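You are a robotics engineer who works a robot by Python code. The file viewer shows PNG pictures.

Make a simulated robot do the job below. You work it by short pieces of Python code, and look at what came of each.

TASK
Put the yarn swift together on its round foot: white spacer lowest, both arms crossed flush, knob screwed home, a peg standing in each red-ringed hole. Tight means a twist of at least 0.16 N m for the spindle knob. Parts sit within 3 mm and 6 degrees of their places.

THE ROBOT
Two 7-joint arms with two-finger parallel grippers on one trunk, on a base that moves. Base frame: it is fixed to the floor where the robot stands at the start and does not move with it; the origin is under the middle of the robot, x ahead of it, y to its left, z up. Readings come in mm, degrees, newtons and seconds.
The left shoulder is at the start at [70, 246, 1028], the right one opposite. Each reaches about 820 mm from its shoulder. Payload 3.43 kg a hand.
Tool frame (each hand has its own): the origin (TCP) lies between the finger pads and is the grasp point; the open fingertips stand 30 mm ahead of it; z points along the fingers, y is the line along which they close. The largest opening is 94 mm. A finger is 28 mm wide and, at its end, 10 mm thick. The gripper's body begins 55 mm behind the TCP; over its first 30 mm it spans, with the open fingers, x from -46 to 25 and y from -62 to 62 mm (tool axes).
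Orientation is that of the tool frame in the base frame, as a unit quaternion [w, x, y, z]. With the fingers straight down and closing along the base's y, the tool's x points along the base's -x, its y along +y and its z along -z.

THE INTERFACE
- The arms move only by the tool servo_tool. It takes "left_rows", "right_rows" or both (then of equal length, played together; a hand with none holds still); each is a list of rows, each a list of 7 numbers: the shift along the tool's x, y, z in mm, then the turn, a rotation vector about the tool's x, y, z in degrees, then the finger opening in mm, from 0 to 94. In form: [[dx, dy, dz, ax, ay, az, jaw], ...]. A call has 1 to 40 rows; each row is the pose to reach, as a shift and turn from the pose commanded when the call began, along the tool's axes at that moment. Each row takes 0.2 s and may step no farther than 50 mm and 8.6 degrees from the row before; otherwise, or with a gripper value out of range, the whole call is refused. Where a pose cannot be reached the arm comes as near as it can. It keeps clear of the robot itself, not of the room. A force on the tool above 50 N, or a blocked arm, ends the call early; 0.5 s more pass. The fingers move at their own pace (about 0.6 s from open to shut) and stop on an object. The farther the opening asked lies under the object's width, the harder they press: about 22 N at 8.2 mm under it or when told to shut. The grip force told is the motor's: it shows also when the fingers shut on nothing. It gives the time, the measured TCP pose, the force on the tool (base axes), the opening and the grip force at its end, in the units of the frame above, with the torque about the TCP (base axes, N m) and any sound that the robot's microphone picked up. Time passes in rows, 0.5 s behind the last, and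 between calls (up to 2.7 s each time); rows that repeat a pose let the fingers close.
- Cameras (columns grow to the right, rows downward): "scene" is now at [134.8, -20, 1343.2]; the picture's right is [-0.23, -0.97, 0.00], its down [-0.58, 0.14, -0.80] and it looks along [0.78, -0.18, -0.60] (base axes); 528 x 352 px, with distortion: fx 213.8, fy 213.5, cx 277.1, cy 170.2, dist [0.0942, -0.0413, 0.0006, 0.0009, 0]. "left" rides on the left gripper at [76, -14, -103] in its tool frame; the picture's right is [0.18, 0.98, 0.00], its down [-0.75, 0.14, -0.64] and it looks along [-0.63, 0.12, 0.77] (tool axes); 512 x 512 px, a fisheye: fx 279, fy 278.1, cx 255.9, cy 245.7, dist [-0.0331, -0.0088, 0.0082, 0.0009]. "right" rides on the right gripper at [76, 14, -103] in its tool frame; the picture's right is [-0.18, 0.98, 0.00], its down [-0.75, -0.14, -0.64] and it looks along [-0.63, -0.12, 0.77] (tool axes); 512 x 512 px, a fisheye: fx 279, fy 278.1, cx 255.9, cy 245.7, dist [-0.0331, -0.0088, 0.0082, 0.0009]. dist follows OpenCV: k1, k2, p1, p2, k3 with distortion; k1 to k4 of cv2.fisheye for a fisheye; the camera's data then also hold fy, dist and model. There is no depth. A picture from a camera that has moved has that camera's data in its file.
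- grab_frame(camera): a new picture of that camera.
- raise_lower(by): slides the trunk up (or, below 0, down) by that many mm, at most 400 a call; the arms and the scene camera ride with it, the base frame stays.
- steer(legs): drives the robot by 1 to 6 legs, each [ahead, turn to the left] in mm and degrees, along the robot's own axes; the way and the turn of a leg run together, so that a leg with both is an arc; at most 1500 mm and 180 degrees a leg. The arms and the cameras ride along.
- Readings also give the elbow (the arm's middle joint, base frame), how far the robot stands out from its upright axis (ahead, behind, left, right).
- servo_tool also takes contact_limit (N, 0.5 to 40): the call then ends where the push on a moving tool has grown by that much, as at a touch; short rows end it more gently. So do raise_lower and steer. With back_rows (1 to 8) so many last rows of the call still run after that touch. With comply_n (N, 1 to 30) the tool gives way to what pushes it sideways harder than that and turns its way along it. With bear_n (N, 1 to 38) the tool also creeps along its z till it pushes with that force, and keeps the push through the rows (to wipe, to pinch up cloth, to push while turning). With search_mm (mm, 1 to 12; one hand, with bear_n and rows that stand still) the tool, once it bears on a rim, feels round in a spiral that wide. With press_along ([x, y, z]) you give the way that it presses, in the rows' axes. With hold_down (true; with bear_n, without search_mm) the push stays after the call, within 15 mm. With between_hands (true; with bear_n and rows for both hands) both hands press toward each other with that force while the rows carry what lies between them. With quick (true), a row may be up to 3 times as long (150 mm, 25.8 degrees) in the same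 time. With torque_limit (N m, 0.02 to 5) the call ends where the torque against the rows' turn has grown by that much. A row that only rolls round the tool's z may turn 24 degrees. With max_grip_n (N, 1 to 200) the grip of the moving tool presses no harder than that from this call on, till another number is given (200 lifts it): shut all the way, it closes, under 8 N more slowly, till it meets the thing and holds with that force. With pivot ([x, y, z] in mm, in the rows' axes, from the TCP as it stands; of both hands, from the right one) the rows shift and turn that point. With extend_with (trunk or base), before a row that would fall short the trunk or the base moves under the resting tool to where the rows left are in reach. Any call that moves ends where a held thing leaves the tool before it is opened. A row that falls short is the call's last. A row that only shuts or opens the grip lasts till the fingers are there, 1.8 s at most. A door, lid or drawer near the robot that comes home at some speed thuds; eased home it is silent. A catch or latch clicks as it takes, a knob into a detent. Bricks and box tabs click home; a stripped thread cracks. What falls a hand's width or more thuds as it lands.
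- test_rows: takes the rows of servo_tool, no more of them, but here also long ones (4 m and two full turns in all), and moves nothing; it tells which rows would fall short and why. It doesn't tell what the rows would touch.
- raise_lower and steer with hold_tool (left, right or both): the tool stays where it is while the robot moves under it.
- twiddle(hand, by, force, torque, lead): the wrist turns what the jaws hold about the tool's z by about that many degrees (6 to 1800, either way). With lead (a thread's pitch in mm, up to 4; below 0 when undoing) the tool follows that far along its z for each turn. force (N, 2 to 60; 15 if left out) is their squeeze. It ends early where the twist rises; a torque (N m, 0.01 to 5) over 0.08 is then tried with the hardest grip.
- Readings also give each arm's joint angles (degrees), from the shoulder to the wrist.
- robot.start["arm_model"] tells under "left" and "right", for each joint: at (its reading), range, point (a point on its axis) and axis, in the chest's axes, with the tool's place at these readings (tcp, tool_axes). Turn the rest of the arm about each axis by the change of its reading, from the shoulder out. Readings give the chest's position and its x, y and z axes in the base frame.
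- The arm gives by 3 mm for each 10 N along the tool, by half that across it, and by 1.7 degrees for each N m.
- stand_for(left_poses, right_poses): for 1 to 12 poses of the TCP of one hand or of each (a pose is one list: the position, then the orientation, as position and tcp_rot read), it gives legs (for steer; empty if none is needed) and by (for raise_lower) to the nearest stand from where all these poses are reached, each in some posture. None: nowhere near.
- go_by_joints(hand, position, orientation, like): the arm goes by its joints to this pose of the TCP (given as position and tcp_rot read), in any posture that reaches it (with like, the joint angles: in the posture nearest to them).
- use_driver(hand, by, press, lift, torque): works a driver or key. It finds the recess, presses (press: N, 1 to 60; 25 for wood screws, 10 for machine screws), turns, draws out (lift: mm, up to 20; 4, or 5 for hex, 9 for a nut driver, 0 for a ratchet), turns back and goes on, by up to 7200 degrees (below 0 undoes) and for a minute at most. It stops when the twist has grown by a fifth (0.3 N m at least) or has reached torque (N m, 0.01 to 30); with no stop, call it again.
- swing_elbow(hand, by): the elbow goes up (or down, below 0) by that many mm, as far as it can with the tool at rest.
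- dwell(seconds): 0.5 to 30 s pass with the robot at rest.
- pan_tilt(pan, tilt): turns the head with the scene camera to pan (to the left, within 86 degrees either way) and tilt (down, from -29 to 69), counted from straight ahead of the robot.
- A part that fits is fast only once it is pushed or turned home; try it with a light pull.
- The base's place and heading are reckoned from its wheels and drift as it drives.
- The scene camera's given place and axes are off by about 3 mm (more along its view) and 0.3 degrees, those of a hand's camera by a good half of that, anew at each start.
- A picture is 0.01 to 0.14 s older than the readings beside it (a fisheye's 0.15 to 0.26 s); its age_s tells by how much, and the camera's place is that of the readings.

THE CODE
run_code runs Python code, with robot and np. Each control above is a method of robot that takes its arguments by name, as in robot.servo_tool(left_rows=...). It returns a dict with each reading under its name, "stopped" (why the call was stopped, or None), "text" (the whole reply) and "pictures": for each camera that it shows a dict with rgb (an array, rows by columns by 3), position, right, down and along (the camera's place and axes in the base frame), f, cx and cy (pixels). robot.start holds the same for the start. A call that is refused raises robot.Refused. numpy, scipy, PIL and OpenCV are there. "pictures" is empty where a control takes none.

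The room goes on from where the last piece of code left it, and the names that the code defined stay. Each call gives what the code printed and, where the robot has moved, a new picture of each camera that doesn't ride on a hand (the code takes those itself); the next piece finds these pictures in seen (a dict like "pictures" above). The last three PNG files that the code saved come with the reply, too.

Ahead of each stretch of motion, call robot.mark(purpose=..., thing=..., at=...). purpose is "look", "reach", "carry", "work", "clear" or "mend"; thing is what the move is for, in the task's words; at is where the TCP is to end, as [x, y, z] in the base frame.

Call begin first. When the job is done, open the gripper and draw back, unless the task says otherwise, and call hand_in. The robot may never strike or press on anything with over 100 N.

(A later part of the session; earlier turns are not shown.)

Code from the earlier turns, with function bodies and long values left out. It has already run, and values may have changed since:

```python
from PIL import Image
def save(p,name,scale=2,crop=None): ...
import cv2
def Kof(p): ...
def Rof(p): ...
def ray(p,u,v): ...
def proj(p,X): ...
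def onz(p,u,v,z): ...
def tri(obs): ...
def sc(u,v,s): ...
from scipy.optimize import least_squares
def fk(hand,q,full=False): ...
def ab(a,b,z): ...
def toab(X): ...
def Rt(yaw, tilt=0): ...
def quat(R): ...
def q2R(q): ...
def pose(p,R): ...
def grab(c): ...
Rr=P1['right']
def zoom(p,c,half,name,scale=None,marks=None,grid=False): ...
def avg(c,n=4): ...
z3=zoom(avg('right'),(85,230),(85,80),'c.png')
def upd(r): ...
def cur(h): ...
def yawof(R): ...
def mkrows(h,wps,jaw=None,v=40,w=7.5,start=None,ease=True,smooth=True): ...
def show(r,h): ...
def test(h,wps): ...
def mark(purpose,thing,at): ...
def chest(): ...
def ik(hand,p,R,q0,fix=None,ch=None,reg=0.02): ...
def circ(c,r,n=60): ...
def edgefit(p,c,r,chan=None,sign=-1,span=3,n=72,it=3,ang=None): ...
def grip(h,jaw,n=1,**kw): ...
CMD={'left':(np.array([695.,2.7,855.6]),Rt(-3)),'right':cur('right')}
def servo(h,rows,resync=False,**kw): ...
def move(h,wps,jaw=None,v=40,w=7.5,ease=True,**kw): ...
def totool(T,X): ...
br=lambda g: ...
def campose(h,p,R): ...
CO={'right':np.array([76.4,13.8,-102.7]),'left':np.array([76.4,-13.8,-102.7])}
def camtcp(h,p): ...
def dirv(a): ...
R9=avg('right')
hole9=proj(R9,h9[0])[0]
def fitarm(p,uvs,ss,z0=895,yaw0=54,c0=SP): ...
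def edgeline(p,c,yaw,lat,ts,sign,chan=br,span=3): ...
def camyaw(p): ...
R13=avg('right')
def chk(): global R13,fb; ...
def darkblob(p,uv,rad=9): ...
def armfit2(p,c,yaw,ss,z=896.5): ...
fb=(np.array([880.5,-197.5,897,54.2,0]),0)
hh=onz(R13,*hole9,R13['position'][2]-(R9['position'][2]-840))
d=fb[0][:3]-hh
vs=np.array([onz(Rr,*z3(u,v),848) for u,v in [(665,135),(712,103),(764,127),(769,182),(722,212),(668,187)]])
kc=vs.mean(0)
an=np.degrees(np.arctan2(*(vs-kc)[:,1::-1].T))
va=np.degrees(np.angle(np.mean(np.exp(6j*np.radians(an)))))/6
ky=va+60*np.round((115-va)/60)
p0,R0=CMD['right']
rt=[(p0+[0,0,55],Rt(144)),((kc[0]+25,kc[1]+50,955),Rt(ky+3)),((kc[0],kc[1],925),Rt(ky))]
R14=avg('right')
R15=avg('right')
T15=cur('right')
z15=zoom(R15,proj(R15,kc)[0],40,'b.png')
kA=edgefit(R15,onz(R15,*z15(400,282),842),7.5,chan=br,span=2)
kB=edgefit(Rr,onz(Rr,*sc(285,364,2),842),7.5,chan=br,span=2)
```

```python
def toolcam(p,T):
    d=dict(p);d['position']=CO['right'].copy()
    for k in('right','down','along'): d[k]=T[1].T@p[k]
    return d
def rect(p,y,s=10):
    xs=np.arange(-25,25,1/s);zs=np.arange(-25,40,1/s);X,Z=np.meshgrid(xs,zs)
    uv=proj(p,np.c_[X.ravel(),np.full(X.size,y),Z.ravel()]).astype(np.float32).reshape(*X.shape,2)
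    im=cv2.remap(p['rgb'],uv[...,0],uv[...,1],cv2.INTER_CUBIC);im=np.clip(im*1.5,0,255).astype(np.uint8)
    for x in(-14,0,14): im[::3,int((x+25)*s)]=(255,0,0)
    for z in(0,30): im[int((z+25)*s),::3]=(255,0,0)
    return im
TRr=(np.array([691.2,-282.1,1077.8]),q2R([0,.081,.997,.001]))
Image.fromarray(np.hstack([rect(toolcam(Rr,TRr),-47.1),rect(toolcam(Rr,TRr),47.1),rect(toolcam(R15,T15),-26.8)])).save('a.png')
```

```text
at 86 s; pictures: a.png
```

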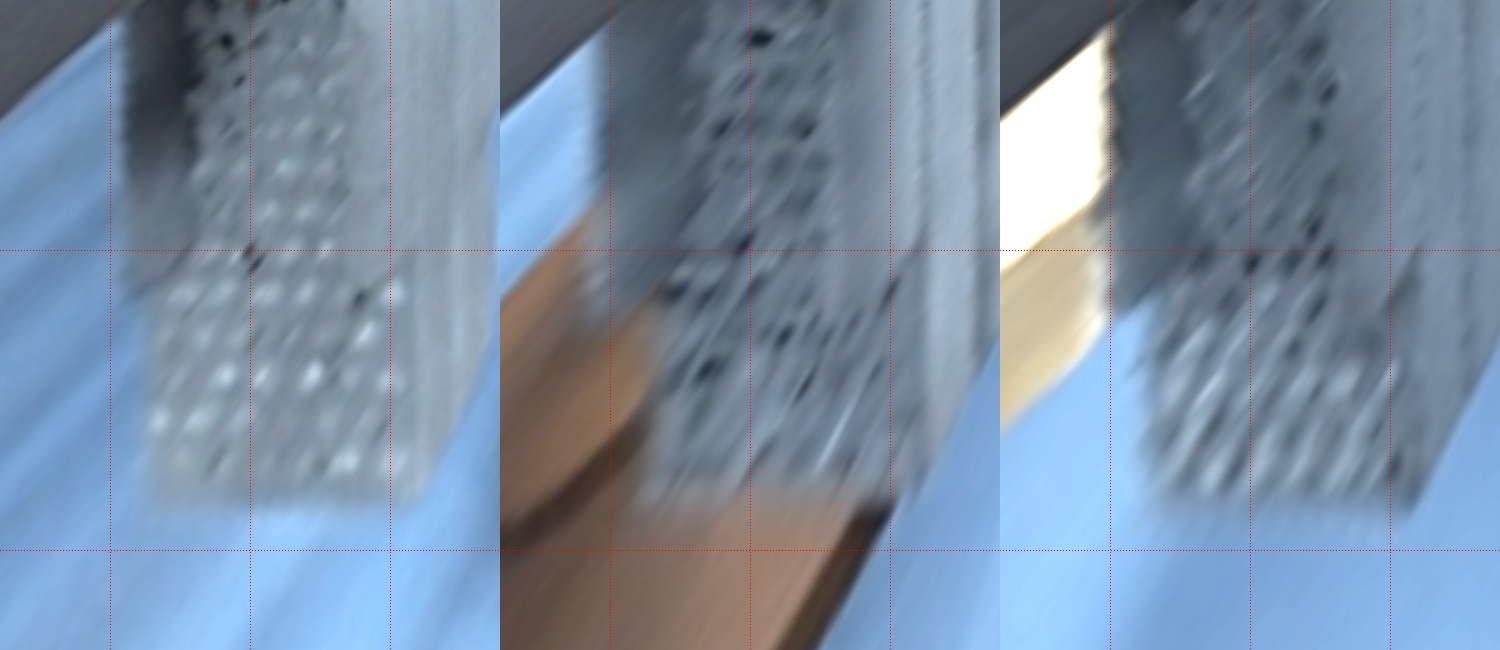

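```python
CO['right']=np.array([75.0,13.8,-102.7])
mark('reach','knob',(718.5,-466.1,854))
r=move('right',[((718.3,-466.1,895),Rt(96.3)),((718.3,-466.1,855),Rt(96.3))],jaw=48,v=16)
R16=avg('right');T16=cur('right')
kC=edgefit(R16,(718.6,-467.5,839),7,chan=br,span=3);print(kC,camtcp('right',R16))
print(tri([(R15,*proj(R15,kA[0])[0]),(R16,*proj(R16,kC[0])[0])]))
zoom(R16,(256,200),80,'a.png')
```

```text
right t 88.0 p [ 719.1 -465.8  853. ] yaw 96.3 z [  0.   -0.  -57.3] F [0.0, -0.3, 0.2] M [0.03, -0.03, 0.01] open 47.7 grip 0.0 q [91.1, 81.9, 92.8, 114.9, -50.4, -114.4, -34.8] elbow [402.6, -575.0, 1022.3] stopped None
  >> right joints allow a turn about the tool's z of: [200.0, -140.0]
  meas-cmd [ 0.8  0.3 -2. ]
(array([ 718.88, -467.04,  839.  ]), np.float64(7.08), 0.01) [ 719.26 -469.64  853.3 ]
(array([ 718.82, -467.85,  840.21]), [0.0, 0.0])
a.png origin 176 120 scale 6
at 88 s; pictures: scene, a.png
```

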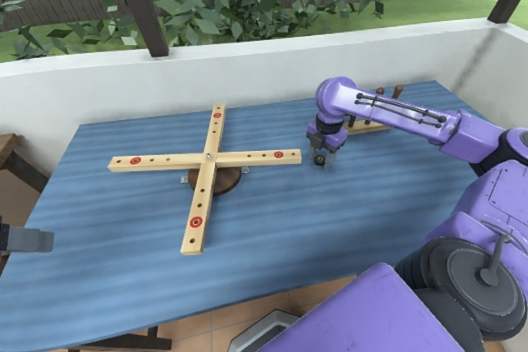

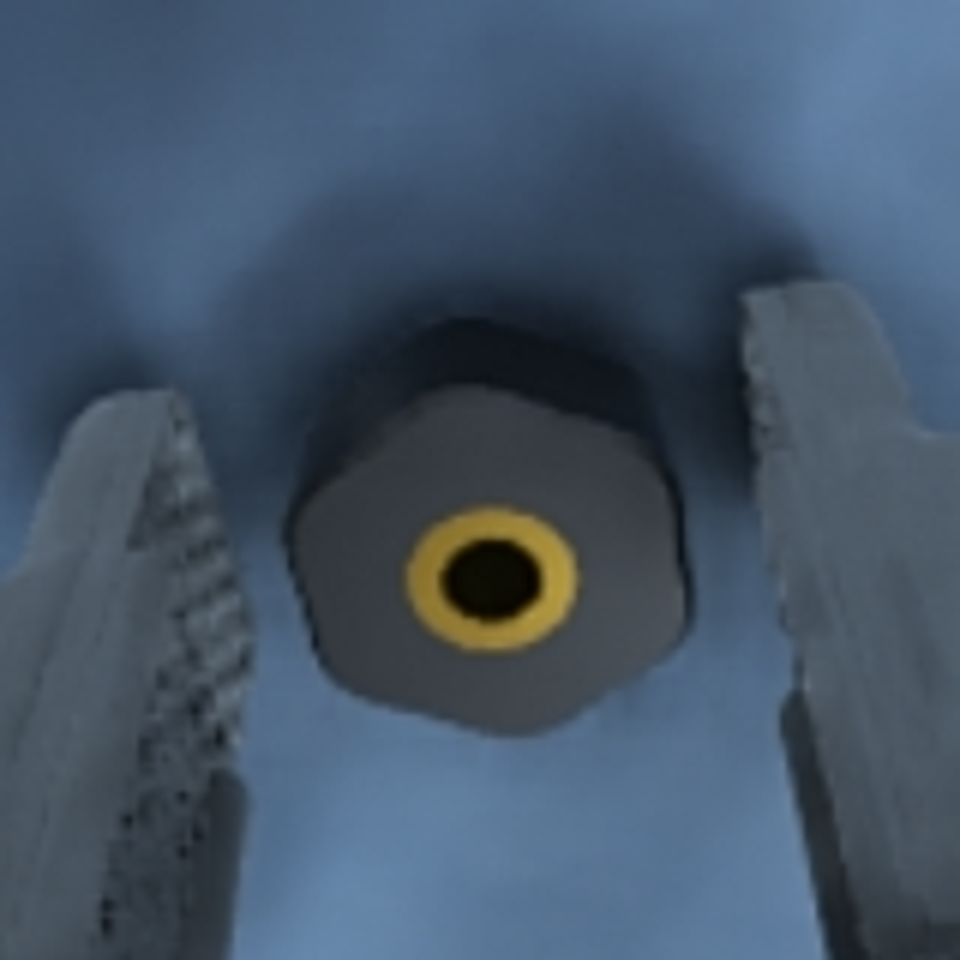

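```python
r=servo('right',[[-1.4,0,0,0,0,0,44],[-1.4,0,0,0,0,0,40],[-1.4,0,0,0,0,0,0],[-1.4,0,0,0,0,0,0]])
R17=avg('right');T17=cur('right')
kD=edgefit(R17,(718.6,-467.5,840.3),7,chan=br,span=3);print(kD,T17[1].T@(kD[0]-camtcp('right',R17)))
SP=np.array([880,-196.3])
mark('carry','knob',(*SP,942))
if 28<r['right_opening']<40:
    p0=CMD['right'][0]
    r=move('right',[(p0+[0,0,60],Rt(96.3)),(p0+[5,5,115],Rt(100)),((*SP,985),Rt(150))],v=32)
R18=avg('right');T18=cur('right');save(R18,'right.png',2)
```

```text
right t 89.2 p [ 719.4 -464.9  854.1] yaw 96.3 z [  0.   -0.  -57.3] F [0.9, -0.9, 0.9] M [-0.01, -0.02, -0.01] open 32.8 grip 22.1 q [91.2, 81.9, 92.8, 115.3, -50.3, -114.5, -34.4] elbow [402.6, -575.0, 1022.3] stopped None
  >> right joints allow a turn about the tool's z of: [200.0, -140.0]
  meas-cmd [ 1.25 -0.19 -0.9 ]
(array([ 719.2 , -464.92,  840.3 ]), np.float64(7.22), 0.01) [-2.1  -0.28 14.5 ]
right t 92.8 p [ 881.2 -197.1  983.7] yaw 150.0 z [ -0.1   0.  -57.3] F [-0.5, -0.4, 0.3] M [-0.01, 0.0, 0.01] open 32.8 grip 21.6 q [96.9, 20.8, 105.7, 75.2, -33.9, -140.5, -49.5] elbow [639.5, -406.9, 1062.4] stopped None
  >> right joints allow a turn about the tool's z of: [290.0, -140.0]
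  meas-cmd [ 1.2 -0.8 -1.3]
at 93 s; pictures: scene, right.png
```

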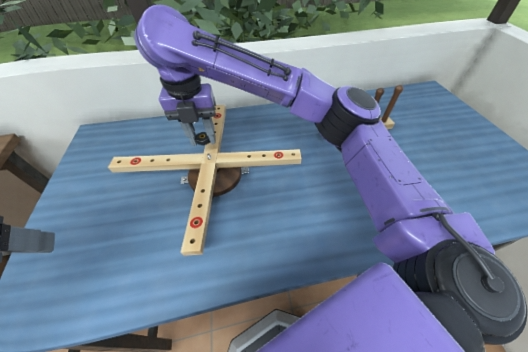

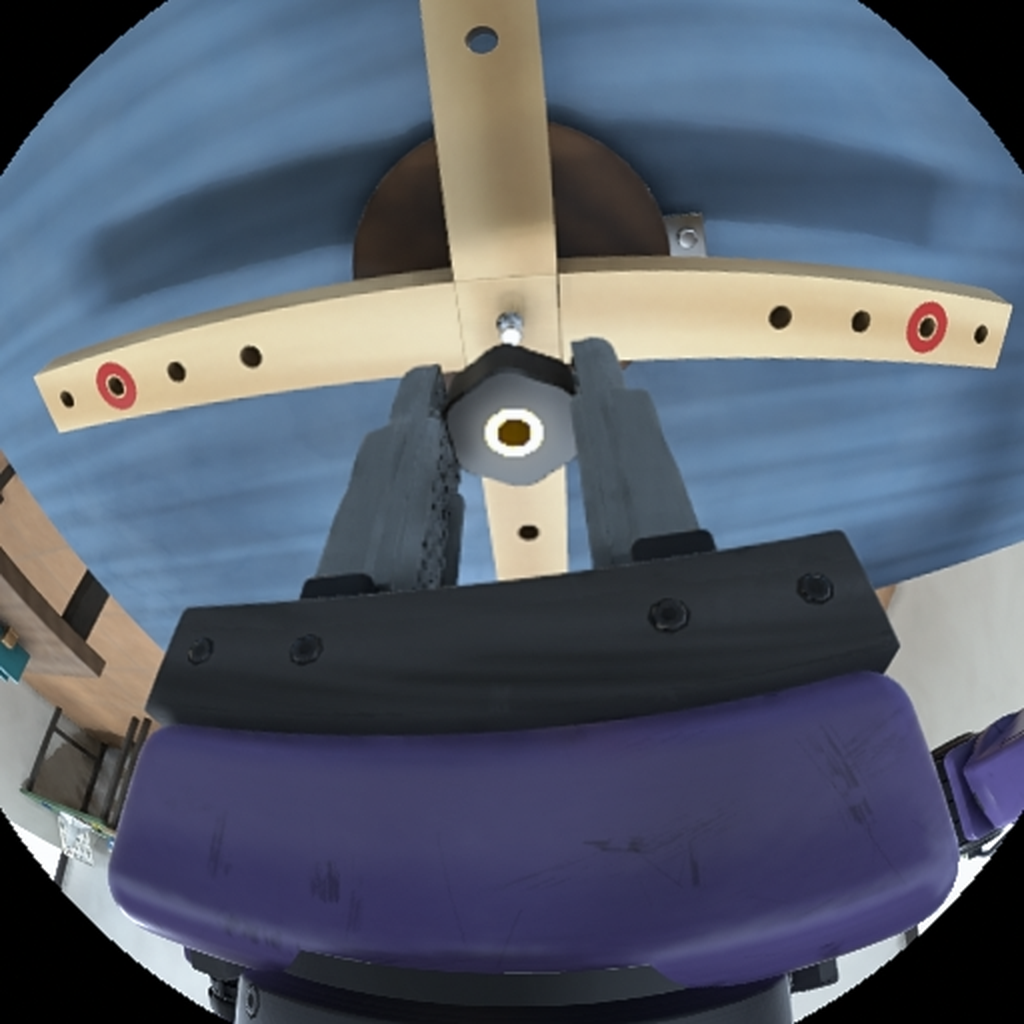

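```python
def fitcross(p,c,yaw,items,z=897,rad=8,verbose=True):
    # items: list of (k, s): hole at distance s along heading yaw+90k
    def pts(x): 
        out=[]
        for k,s in items:
            d=s*dirv(x[3]+90*k);out.append(x[:3]+d+[0,0,(x[4]*d[0]+x[5]*d[1])/57.3])
        return np.array(out)
    x0=np.r_[c[:2],z,yaw,0,0]
    uvs=[darkblob(p,uv,rad) for uv in proj(p,pts(x0))]
    px=np.array([proj(p,edgefit(p,onz(p,*uv,z),5,sign=1,span=1.5)[0])[0] for uv in uvs])
    s=least_squares(lambda x:np.r_[(proj(p,pts(x))-px).ravel(),x[4:]*.2],x0)
    if verbose: print('cross',s.x,'res',np.abs(s.fun).max().round(2))
    return s.x
X18=fitcross(R18,SP,54.1,[(0,s) for s in(105,145,185,225)]+[(2,s) for s in(105,145,185,225)]+[(1,105),(3,105)])
kpx=proj(R17,kD[0])[0];print(kpx,proj(R16,kC[0])[0])
for dep in [114,115.7]:
    k=edgefit(R18,onz(R18,*kpx,R18['position'][2]-dep),7,span=2);print(k,proj(R18,k[0])[0],X18[:3]-k[0],T18[1].T@(k[0]-camtcp('right',R18)))
z18=zoom(R18,(256,190),60,'a.png',marks=[proj(R18,X18[:3]),proj(R18,X18[:3]+[0,0,12])])
```

```text
cross [ 880.67 -197.67  896.2    54.25   -0.36   -0.12] res 0.41
[256.67 216.15] [257.52 216.45]
(array([ 881.4 , -199.56,  971.2 ]), np.float64(7.22), 0.1) [256.6  216.18] [ -0.73   1.89 -75.  ] [-0.16  0.42 11.44]
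(array([ 880.52, -198.82,  969.5 ]), np.float64(7.33), 0.1) [256.6  216.18] [  0.15   1.15 -73.3 ] [-1.28  0.22 13.14]
a.png origin 196 130 scale 8
at 93 s; pictures: a.png
```

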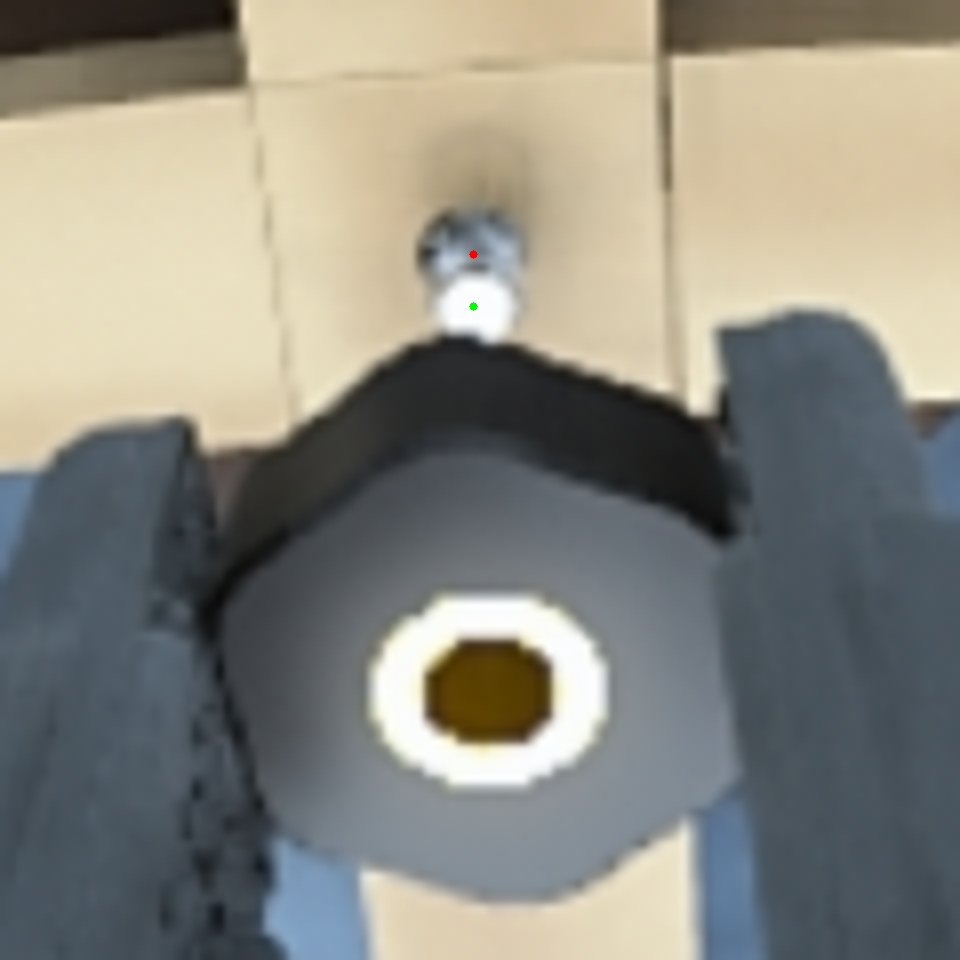

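```python
p0=CMD['right'][0]+[0,1.3,0]
r=move('right',[((p0[0],p0[1],947),Rt(150))],v=12)
R19=avg('right');T19=cur('right')
X19=fitcross(R19,X18,54.2,[(0,s) for s in(105,145,185)]+[(2,s) for s in(105,145,185)]+[(3,105)])
k=onz(R19,*kpx,R19['position'][2]-115.2);print(k,X19[:3]-k)
save(R19,'right.png',2)
```

```text
right t 94.3 p [ 883.1 -195.4  946. ] yaw 149.9 z [ -0.1  -0.1 -57.3] F [0.5, -0.2, -0.7] M [0.0, 0.01, 0.0] open 32.8 grip 22.0 q [92.2, 21.8, 105.9, 78.0, -40.2, -136.2, -51.7] elbow [640.1, -409.4, 1041.2] stopped None
  >> right joints allow a turn about the tool's z of: [290.0, -140.0]
  meas-cmd [ 3.1 -0.4 -1. ]
cross [ 881.17 -195.78  896.39   53.99   -0.5     0.18] res 0.1
[ 881.65 -195.71  933.7 ] [ -0.48  -0.07 -37.31]
at 94 s; pictures: scene, right.png
```

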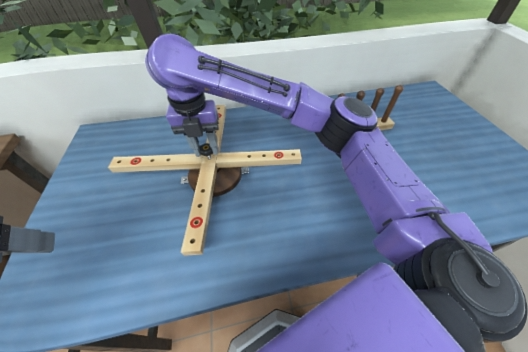

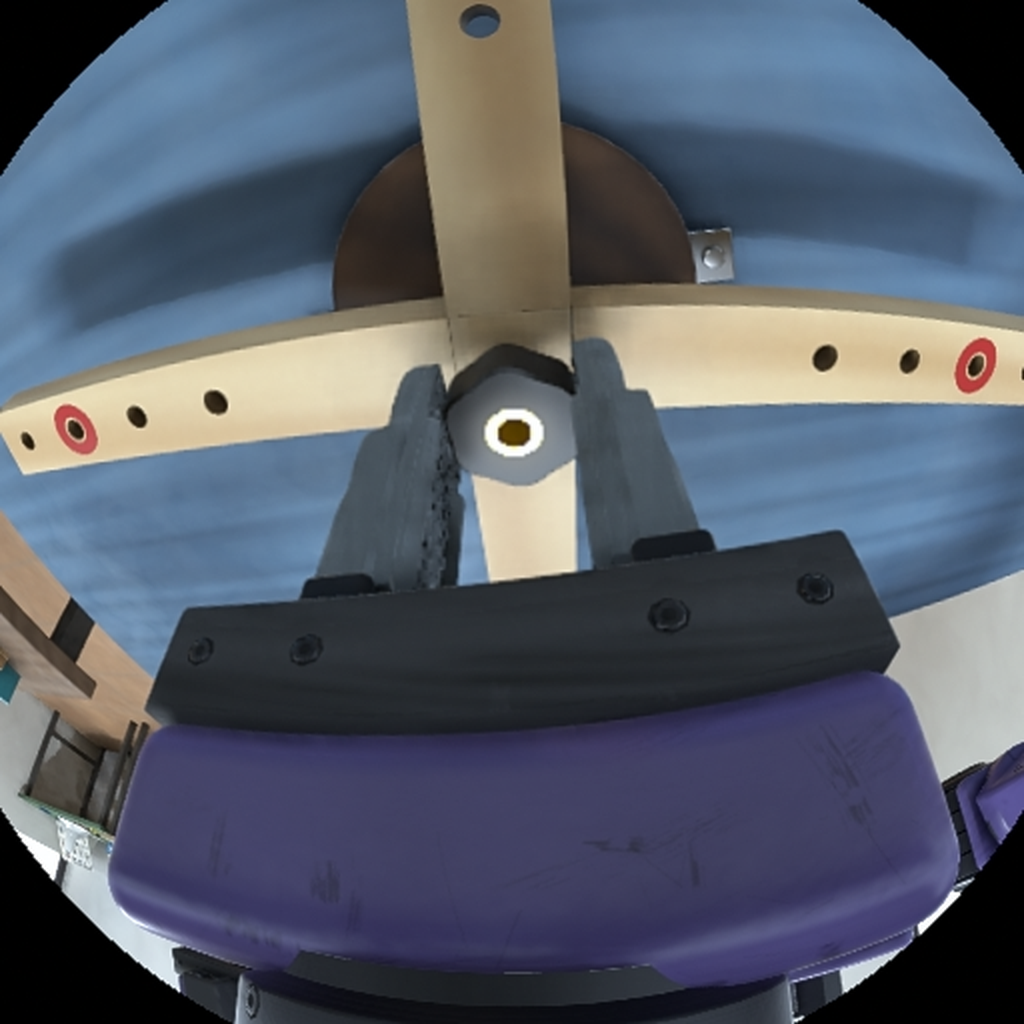

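```python
p0=CMD['right'][0]+[-.5,0,0]
r=move('right',[((p0[0],p0[1],928),Rt(150))],v=2,ease=False,contact_limit=5)
def knobchk(items,dep=115.2):
    global R19,X19
    R19=avg('right')
    X19=fitcross(R19,X19,X19[3],items)
    k=onz(R19,*kpx,R19['position'][2]-dep);print(k,X19[:3]-k)
    save(R19,'right.png',2)
knobchk([(0,s) for s in(105,145,185)]+[(2,s) for s in(105,145)]+[(3,105)])
zoom(avg('left'),(75,215),40,'b.png')
```

```text
right t 96.4 p [ 879.9 -195.7  933.9] yaw 149.9 z [ -0.1  -0.1 -57.3] F [0.3, -0.5, 0.9] M [0.03, -0.03, 0.0] open 32.3 grip 21.4 q [90.9, 22.3, 105.7, 79.2, -42.1, -134.7, -52.5] elbow [639.8, -412.3, 1035.1] stopped stopped in row 8 (right hand): the force on the tool changed by as much as was asked; the commanded pose now lies on the row's line, as far along as the tool got
  >> right joints allow a turn about the tool's z of: [290.0, -140.0]
  >> stopped in row 8 (right hand): the force on the tool changed by as much as was asked; the commanded pose now lies on the row's line, as far along as the tool got
  meas-cmd [0. 0. 0.]
Traceback (most recent call last):
  File "code58", line 10, in <module>
    knobchk([(0,s) for s in(105,145,185)]+[(2,s) for s in(105,145)]+[(3,105)])
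    ~~~~~~~^^^^^^^^^^^^^^^^^^^^^^^^^^^^^^^^^^^^^^^^^^^^^^^^^^^^^^^^^^^^^^^^^^^
  File "code58", line 7, in knobchk
    X19=fitcross(R19,X19,X19[3],items)
  File "code56", line 10, in fitcross
    uvs=[darkblob(p,uv,rad) for uv in proj(p,pts(x0))]
         ~~~~~~~~^^^^^^^^^^
  File "code47", line 6, in darkblob
    th=(w.min()+np.percentile(w,85))/2;m=np.clip(th-w,0,None);cy,cx=ndi.center_of_mass(m);u,v=max(u0-rad,0)+cx,v0-rad+cy
        ~~~~~^^
ValueError: zero-size array to reduction operation minimum which has no identity
at 96 s; pictures: scene
```

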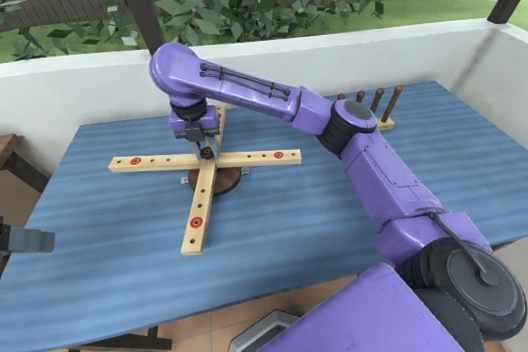

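```python
knobchk([(0,s) for s in(105,145,185)]+[(2,s) for s in(105,145,185)])
zoom(R19,(256,200),70,'a.png',marks=[kpx])
zoom(avg('left'),(75,215),40,'b.png')
```

```text
cross [ 880.32 -197.31  897.23   54.17   -0.03   -0.04] res 0.11
[ 879.42 -196.96  921.6 ] [  0.9   -0.35 -24.37]
a.png origin 186 130 scale 7
b.png origin 35 175 scale 12
at 96 s; pictures: right.png, a.png, b.png
```

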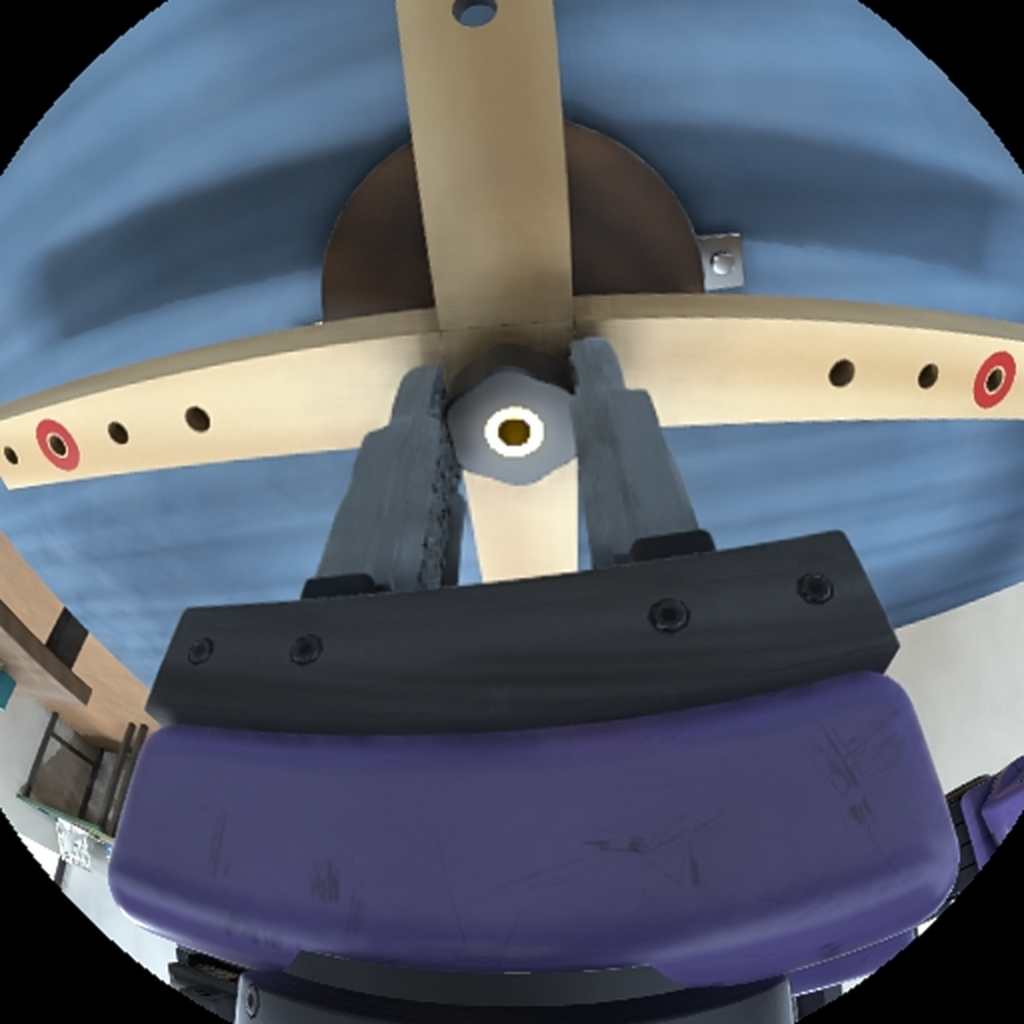

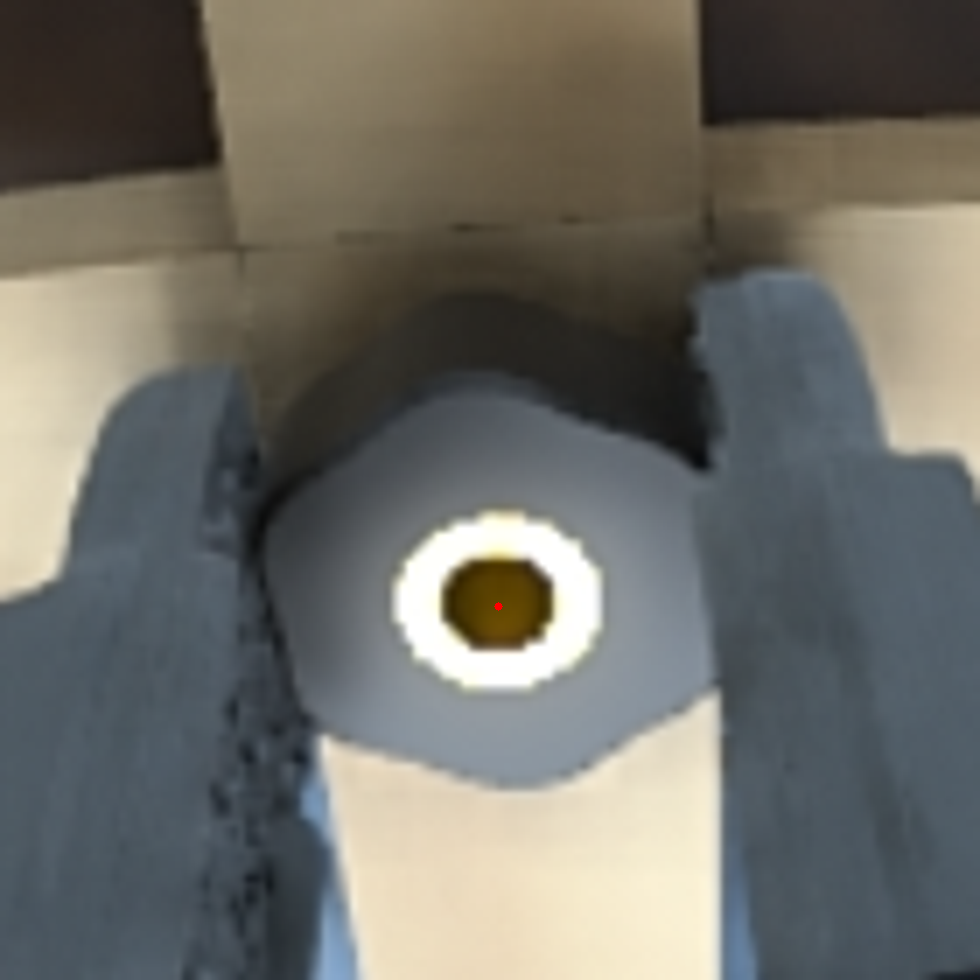

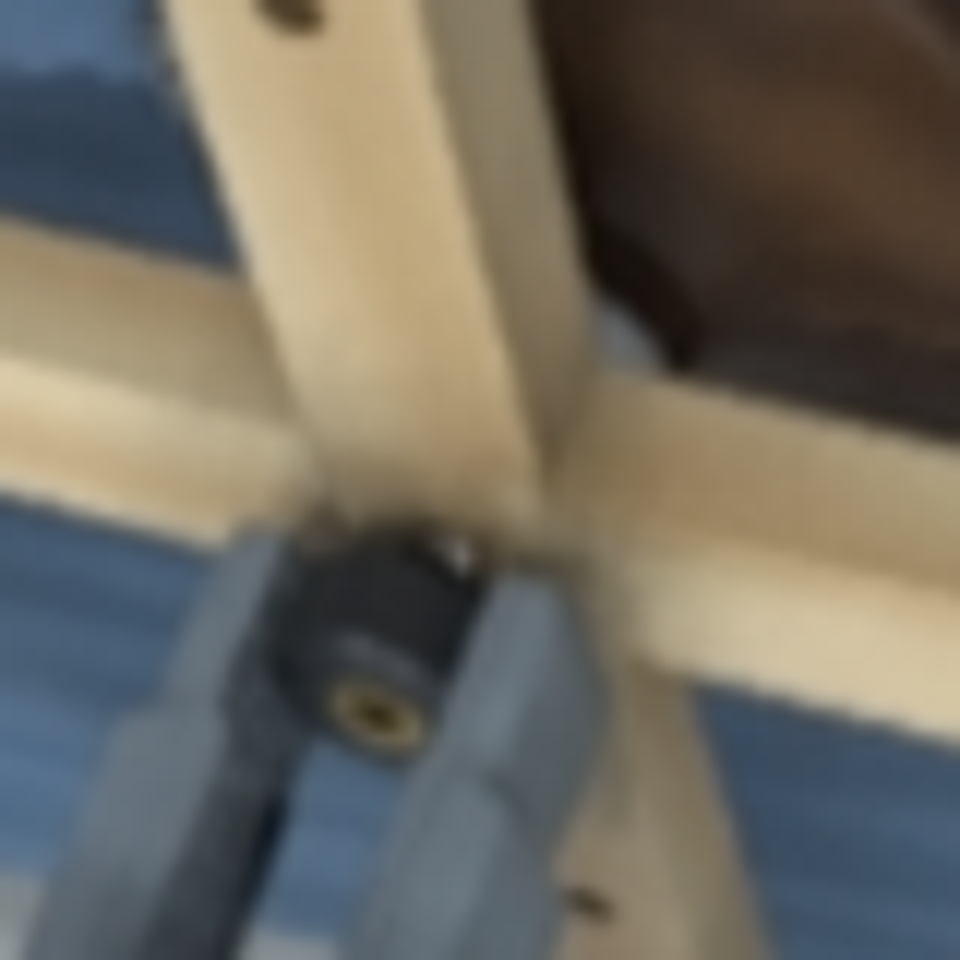

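```python
mark('work','knob',(880,-195.7,928))
angs=np.r_[6,np.arange(20,271,18)];print(angs)
r=servo('right',[[0,0,0,0,0,float(a),0] for a in angs],bear_n=4,torque_limit=0.16)
R20=avg('right');save(R20,'right.png',2)
```

```text
[  6  20  38  56  74  92 110 128 146 164 182 200 218 236 254]
right t 100.0 p [ 879.4 -194.1  933. ] yaw -104.4 z [ -0.    0.3 -57.3] F [-2.2, 2.8, 3.4] M [0.1, -0.03, 0.03] open 32.3 grip 22.1 q [138.9, 3.6, 33.1, 79.3, -2.4, -80.3, 152.2] elbow [585.4, -320.8, 1220.9] stopped None
  >> right joints allow a turn about the tool's z of: [40.0, -360.0]
  meas-cmd [0. 0. 0.]
at 100 s; pictures: scene, right.png
```

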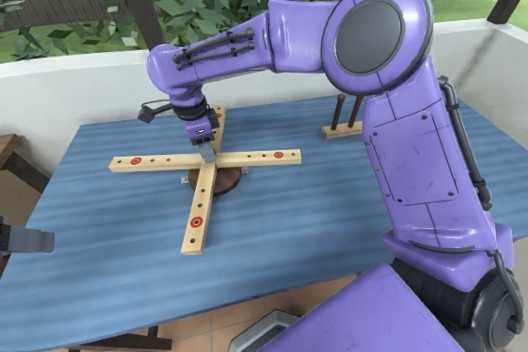

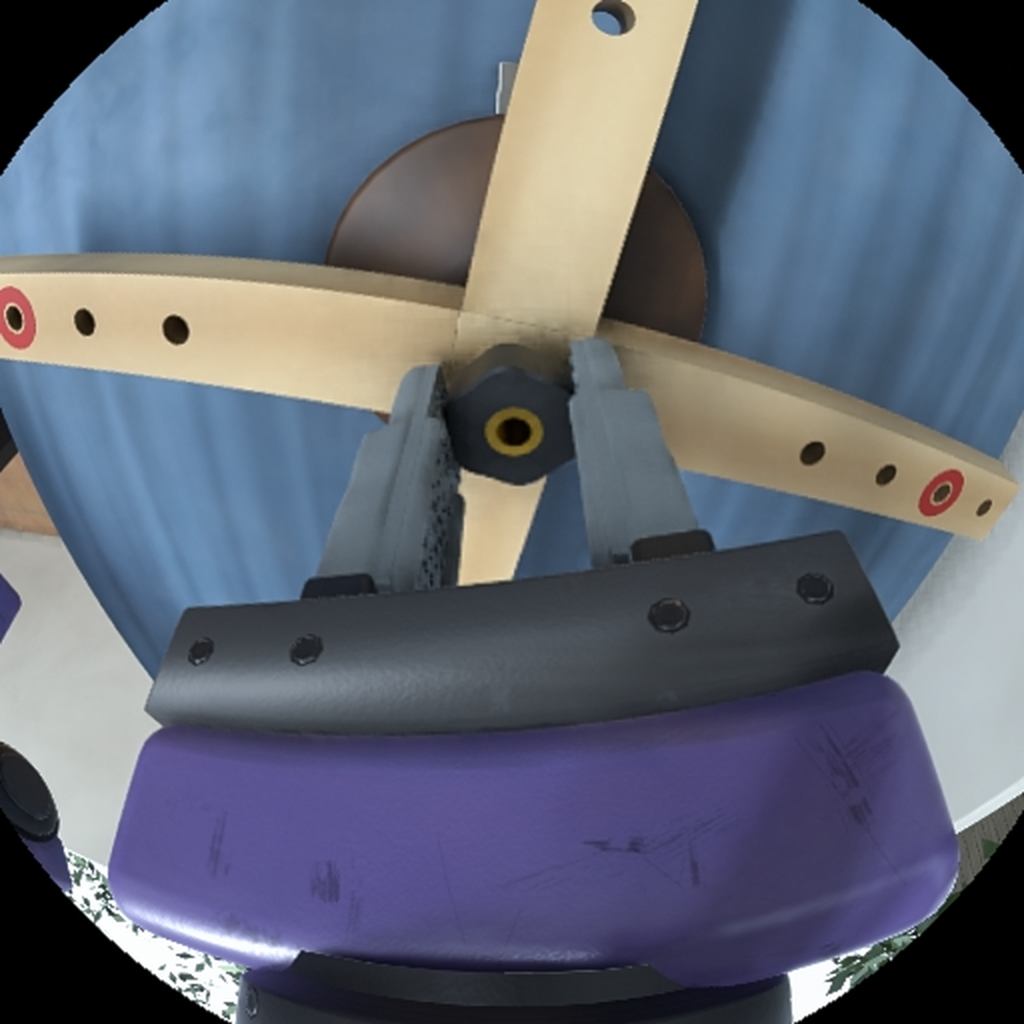

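```python
def visible(p,c,yaw,z=897):
    out=[]
    for k in range(4):
        for s in(105,145,185,225):
            u,v=proj(p,np.r_[c[:2],z]+s*dirv(yaw+90*k))[0]
            if 14<u<497 and 16<v<(290 if u<150 else 255) and np.hypot(u-256,v-246)<275 and not(145<u<365 and v>160): out.append((k,s))
    return out
def knobchk(dep=115.2):
    global R19,X19
    R19=avg('right');it=visible(R19,X19,X19[3]);print(it)
    X19=fitcross(R19,X19,X19[3],it,rad=10)
    k=edgefit(R19,onz(R19,*kpx,R19['position'][2]-dep),7,span=2.5);print(k,X19[:3]-k[0],proj(R19,k[0])[0])
    zoom(R19,(256,150),(256,150),'a.png',scale=2)
knobchk()
```

```text
[(1, 105), (1, 145), (3, 105), (3, 145), (3, 185), (3, 225)]
cross [ 880.06 -192.81  897.85   52.37    0.1    -0.07] res 0.12
(array([ 879.77, -194.56,  921.6 ]), np.float64(7.13), 0.12) [  0.28   1.75 -23.75] [256.61 215.69]
a.png origin 0 0 scale 2
at 100 s; pictures: a.png
```

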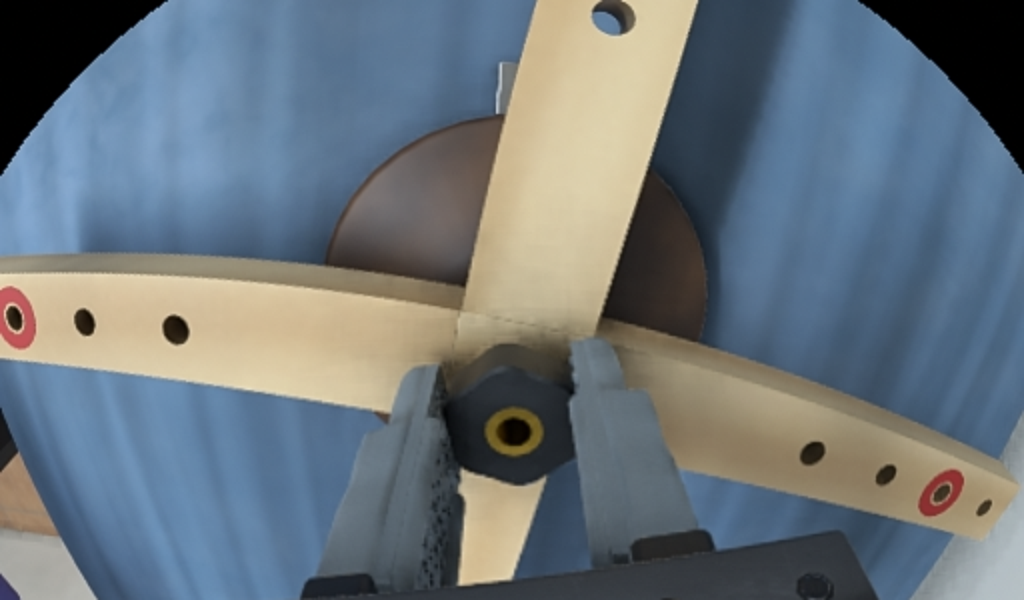

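```python
def regrip(back,up,dx=0,dy=0):
    n=int(np.ceil(back/23))+1;sp=np.ones(n);sp[0]=sp[-1]=.5;an=-np.cumsum(sp)/sp.sum()*back
    rows=[[0,0,0,0,0,0,48]]+[[dx,dy,-up,0,0,float(a),48] for a in an]
    servo('right',rows)
    return servo('right',[[0,0,0,0,0,0,0]])
def turn(by,step=20,tl=0.12,bear=3):
    n=int(np.ceil(by/step))+1;sp=np.ones(n);sp[0]=sp[-1]=.5;an=np.cumsum(sp)/sp.sum()*by
    return servo('right',[[0,0,0,0,0,float(a),0] for a in an],bear_n=bear,torque_limit=tl)
mark('work','knob',(879.5,-195,934))
r=regrip(300,3.5)
kpx=np.array([256.6,212.5]);knobchk(116)
```

```text
Traceback (most recent call last):
  File "code62", line 11, in <module>
    r=regrip(300,3.5)
  File "code62", line 5, in regrip
    servo('right',rows)
    ~~~~~^^^^^^^^^^^^^^
  File "code15", line 4, in servo
    r=robot.servo_tool(**{h+'_rows':rows},**kw);upd(r);JAW[h]=rows[-1][6]
Refused: row 2 steps farther than a row can; nothing moved
at 100 s; pictures: scene
```

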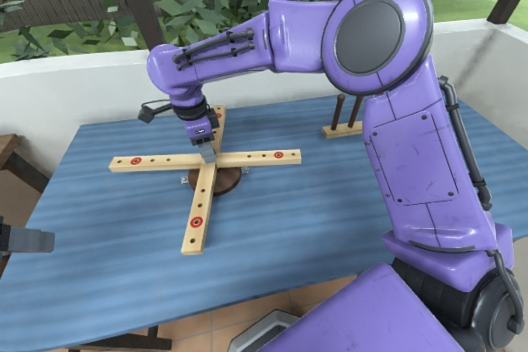

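```python
def regrip(back,up,dx=0,dy=0):
    n=int(np.ceil((back-18)/23));an=-np.r_[np.linspace(8,back-10,n+1),back]
    rows=[[0,0,0,0,0,0,48]]+[[dx,dy,-up,0,0,float(a),48] for a in an]
    servo('right',rows)
    return servo('right',[[0,0,0,0,0,0,0]])
r=regrip(300,3.5)
kpx=np.array([256.6,212.5]);knobchk(116)
```

```text
right t 104.5 p [ 881.2 -194.1  935.4] yaw -163.9 z [ -0.1  -0.2 -57.3] F [0.0, -0.8, 0.0] M [0.01, 0.03, 0.02] open 48.4 grip 0.0 q [95.1, 23.1, 99.8, 79.0, -41.4, -128.7, -102.7] elbow [636.0, -415.3, 1049.5] stopped None
  >> right joints allow a turn about the tool's z of: [340.0, -90.0]
  meas-cmd [ 1.8   0.02 -1.1 ]
right t 105.2 p [ 881.1 -193.7  935.3] yaw -164.0 z [ -0.1  -0.2 -57.3] F [-0.5, -0.4, -0.5] M [0.0, 0.02, 0.01] open 34.2 grip 21.8 q [95.1, 23.0, 99.8, 79.0, -41.4, -128.7, -102.6] elbow [636.0, -415.3, 1049.5] stopped None
  >> right joints allow a turn about the tool's z of: [340.0, -90.0]
  meas-cmd [ 1.7   0.42 -1.2 ]
[(0, 105), (3, 105)]
cross [ 881.16 -196.11  897.17   54.13    0.      0.  ] res 0.0
(array([ 880.71, -196.65,  921.5 ]), np.float64(7.13), 0.0) [  0.45   0.54 -24.33] [256.82 214.55]
a.png origin 0 0 scale 2
at 105 s; pictures: scene, a.png
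```

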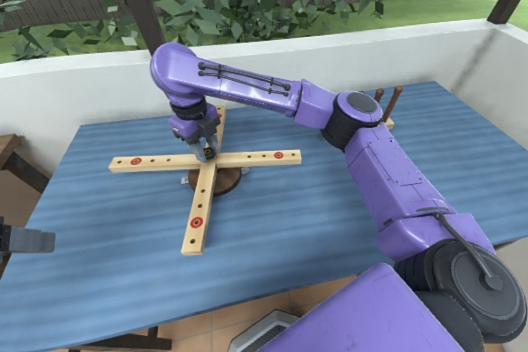

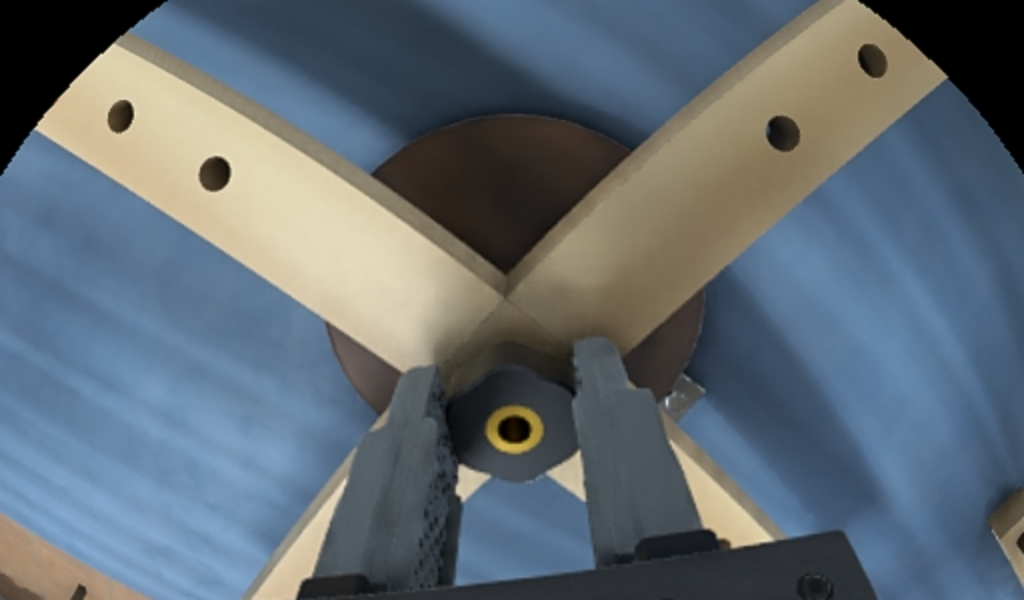

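```python
r=turn(300)
if not r['stopped']:
    r=regrip(300,1.0)
    kpx=np.array([256.8,214.5]);knobchk(116)
```

```text
right t 109.0 p [ 880.7 -193.9  935.1] yaw -104.4 z [ -0.    0.3 -57.3] F [-4.4, 3.2, 0.2] M [0.12, -0.09, -0.01] open 34.2 grip 22.3 q [144.4, -7.4, 20.0, 79.4, 15.4, -76.5, 139.7] elbow [573.3, -267.5, 1240.9] stopped None
  >> right joints allow a turn about the tool's z of: [40.0, -360.0]
  meas-cmd [0. 0. 0.]
right t 113.5 p [ 881.  -196.1  933.5] yaw -163.9 z [  0.   -0.1 -57.3] F [0.2, 0.1, 0.3] M [0.01, -0.01, -0.01] open 48.2 grip 0.0 q [105.2, 23.6, 85.5, 79.2, -38.1, -115.7, -111.5] elbow [629.9, -414.1, 1092.7] stopped None
  >> right joints allow a turn about the tool's z of: [340.0, -90.0]
  meas-cmd [ 0.3 -2.2 -2.6]
right t 114.3 p [ 880.7 -195.8  933.5] yaw -163.9 z [  0.   -0.1 -57.3] F [-1.1, 0.7, -0.2] M [0.05, 0.03, 0.03] open 33.3 grip 21.7 q [105.2, 23.7, 85.5, 79.2, -38.1, -115.7, -111.5] elbow [629.9, -414.1, 1092.7] stopped None
  >> right joints allow a turn about the tool's z of: [340.0, -90.0]
  meas-cmd [-0.  -1.9 -2.6]
[(0, 105), (3, 105)]
cross [ 880.27 -196.42  896.81   54.18    0.     -0.  ] res 0.0
(array([ 879.29, -196.97,  919.3 ]), np.float64(7.18), 0.12) [  0.98   0.55 -22.49] [256.62 214.94]
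a.png origin 0 0 scale 2
at 114 s; pictures: scene, a.png
```

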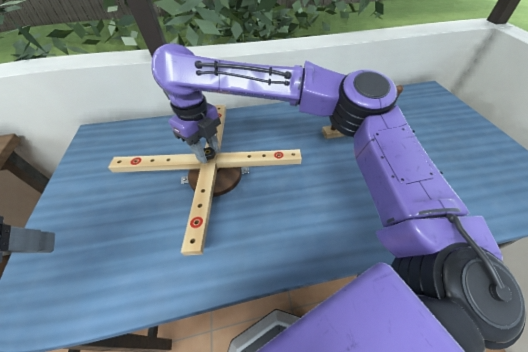

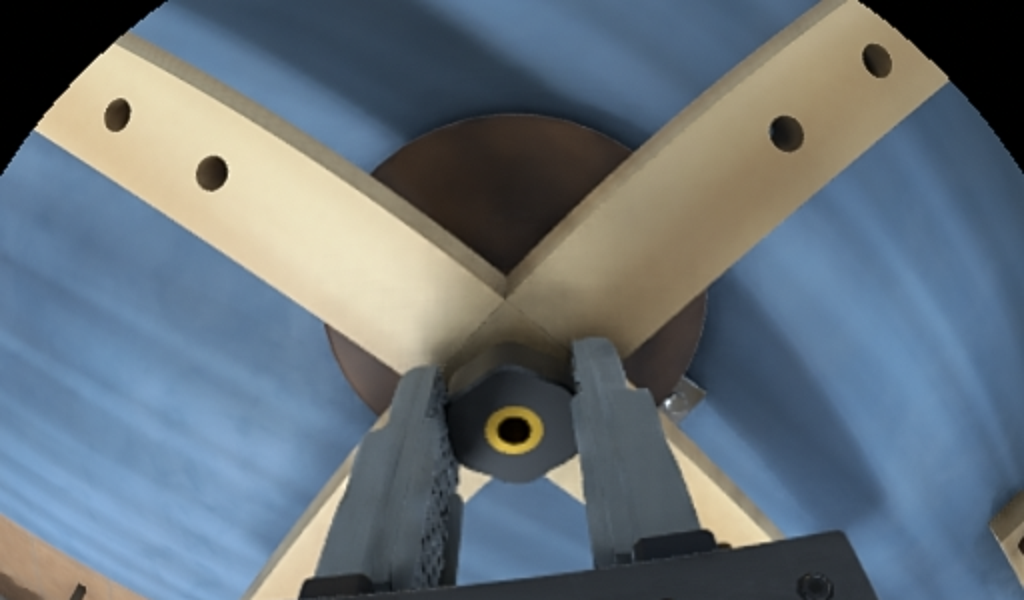

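```python
def kn():
    global R19,X19
    R19=avg('right')
    X19=fitcross(R19,X19,X19[3],[(0,105),(3,105),(0,145),(3,145)],rad=10)
    k=edgefit(R19,onz(R19,*kpx,R19['position'][2]-116),7,span=3)
    o,d=ray(R19,*proj(R19,k[0])[0]);t=(X19[:2]-o[:2])@d[:2]/(d[:2]@d[:2])
    print('cam over wood',R19['position'][2]-X19[2],'knob top over wood',o[2]+t*d[2]-X19[2],k[1],proj(R19,k[0])[0])
    zoom(R19,(256,150),(256,150),'a.png',scale=2)
kn()
r=turn(300)
if not r['stopped']:
    r=regrip(300,2.0);kn()
```

```text
cross [ 880.24 -196.33  896.79   54.17    0.03   -0.12] res 0.07
cam over wood 138.50750543083313 knob top over wood 24.019829556159152 7.18 [256.61 214.94]
a.png origin 0 0 scale 2
right t 118.1 p [ 879.8 -196.   933.2] yaw -104.4 z [ -0.1   0.1 -57.3] F [-3.2, 1.4, 1.9] M [0.03, 0.08, 0.08] open 33.2 grip 22.1 q [146.5, -15.0, 11.9, 79.4, 27.8, -76.5, 132.0] elbow [565.6, -236.9, 1239.2] stopped None
  >> right joints allow a turn about the tool's z of: [0.0, -360.0]
  meas-cmd [0. 0. 0.]
right t 122.5 p [ 881.2 -196.5  932. ] yaw -163.8 z [ -0.2  -0.1 -57.3] F [0.3, -0.8, 0.6] M [-0.01, -0.01, -0.01] open 48.2 grip 0.1 q [111.4, 22.6, 76.7, 79.2, -35.0, -108.8, -116.5] elbow [624.3, -410.3, 1117.5] stopped None
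  >> right joints allow a turn about the tool's z of: [310.0, -90.0]
  meas-cmd [ 1.4 -0.5 -3.2]
right t 123.6 p [ 881.1 -196.2  931.9] yaw -163.8 z [ -0.1  -0.2 -57.3] F [0.7, 0.4, -0.3] M [-0.04, -0.03, 0.04] open 32.0 grip 21.5 q [111.5, 22.7, 76.7, 79.3, -35.1, -108.6, -116.5] elbow [624.3, -410.3, 1117.5] stopped None
  >> right joints allow a turn about the tool's z of: [310.0, -90.0]
  meas-cmd [ 1.3 -0.2 -3.3]
cross [ 881.54 -194.87  897.67   54.12   -0.15   -0.12] res 0.06
cam over wood 138.23230184397676 knob top over wood 22.72651967696686 7.08 [256.78 214.08]
a.png origin 0 0 scale 2
at 124 s; pictures: scene, a.png
```

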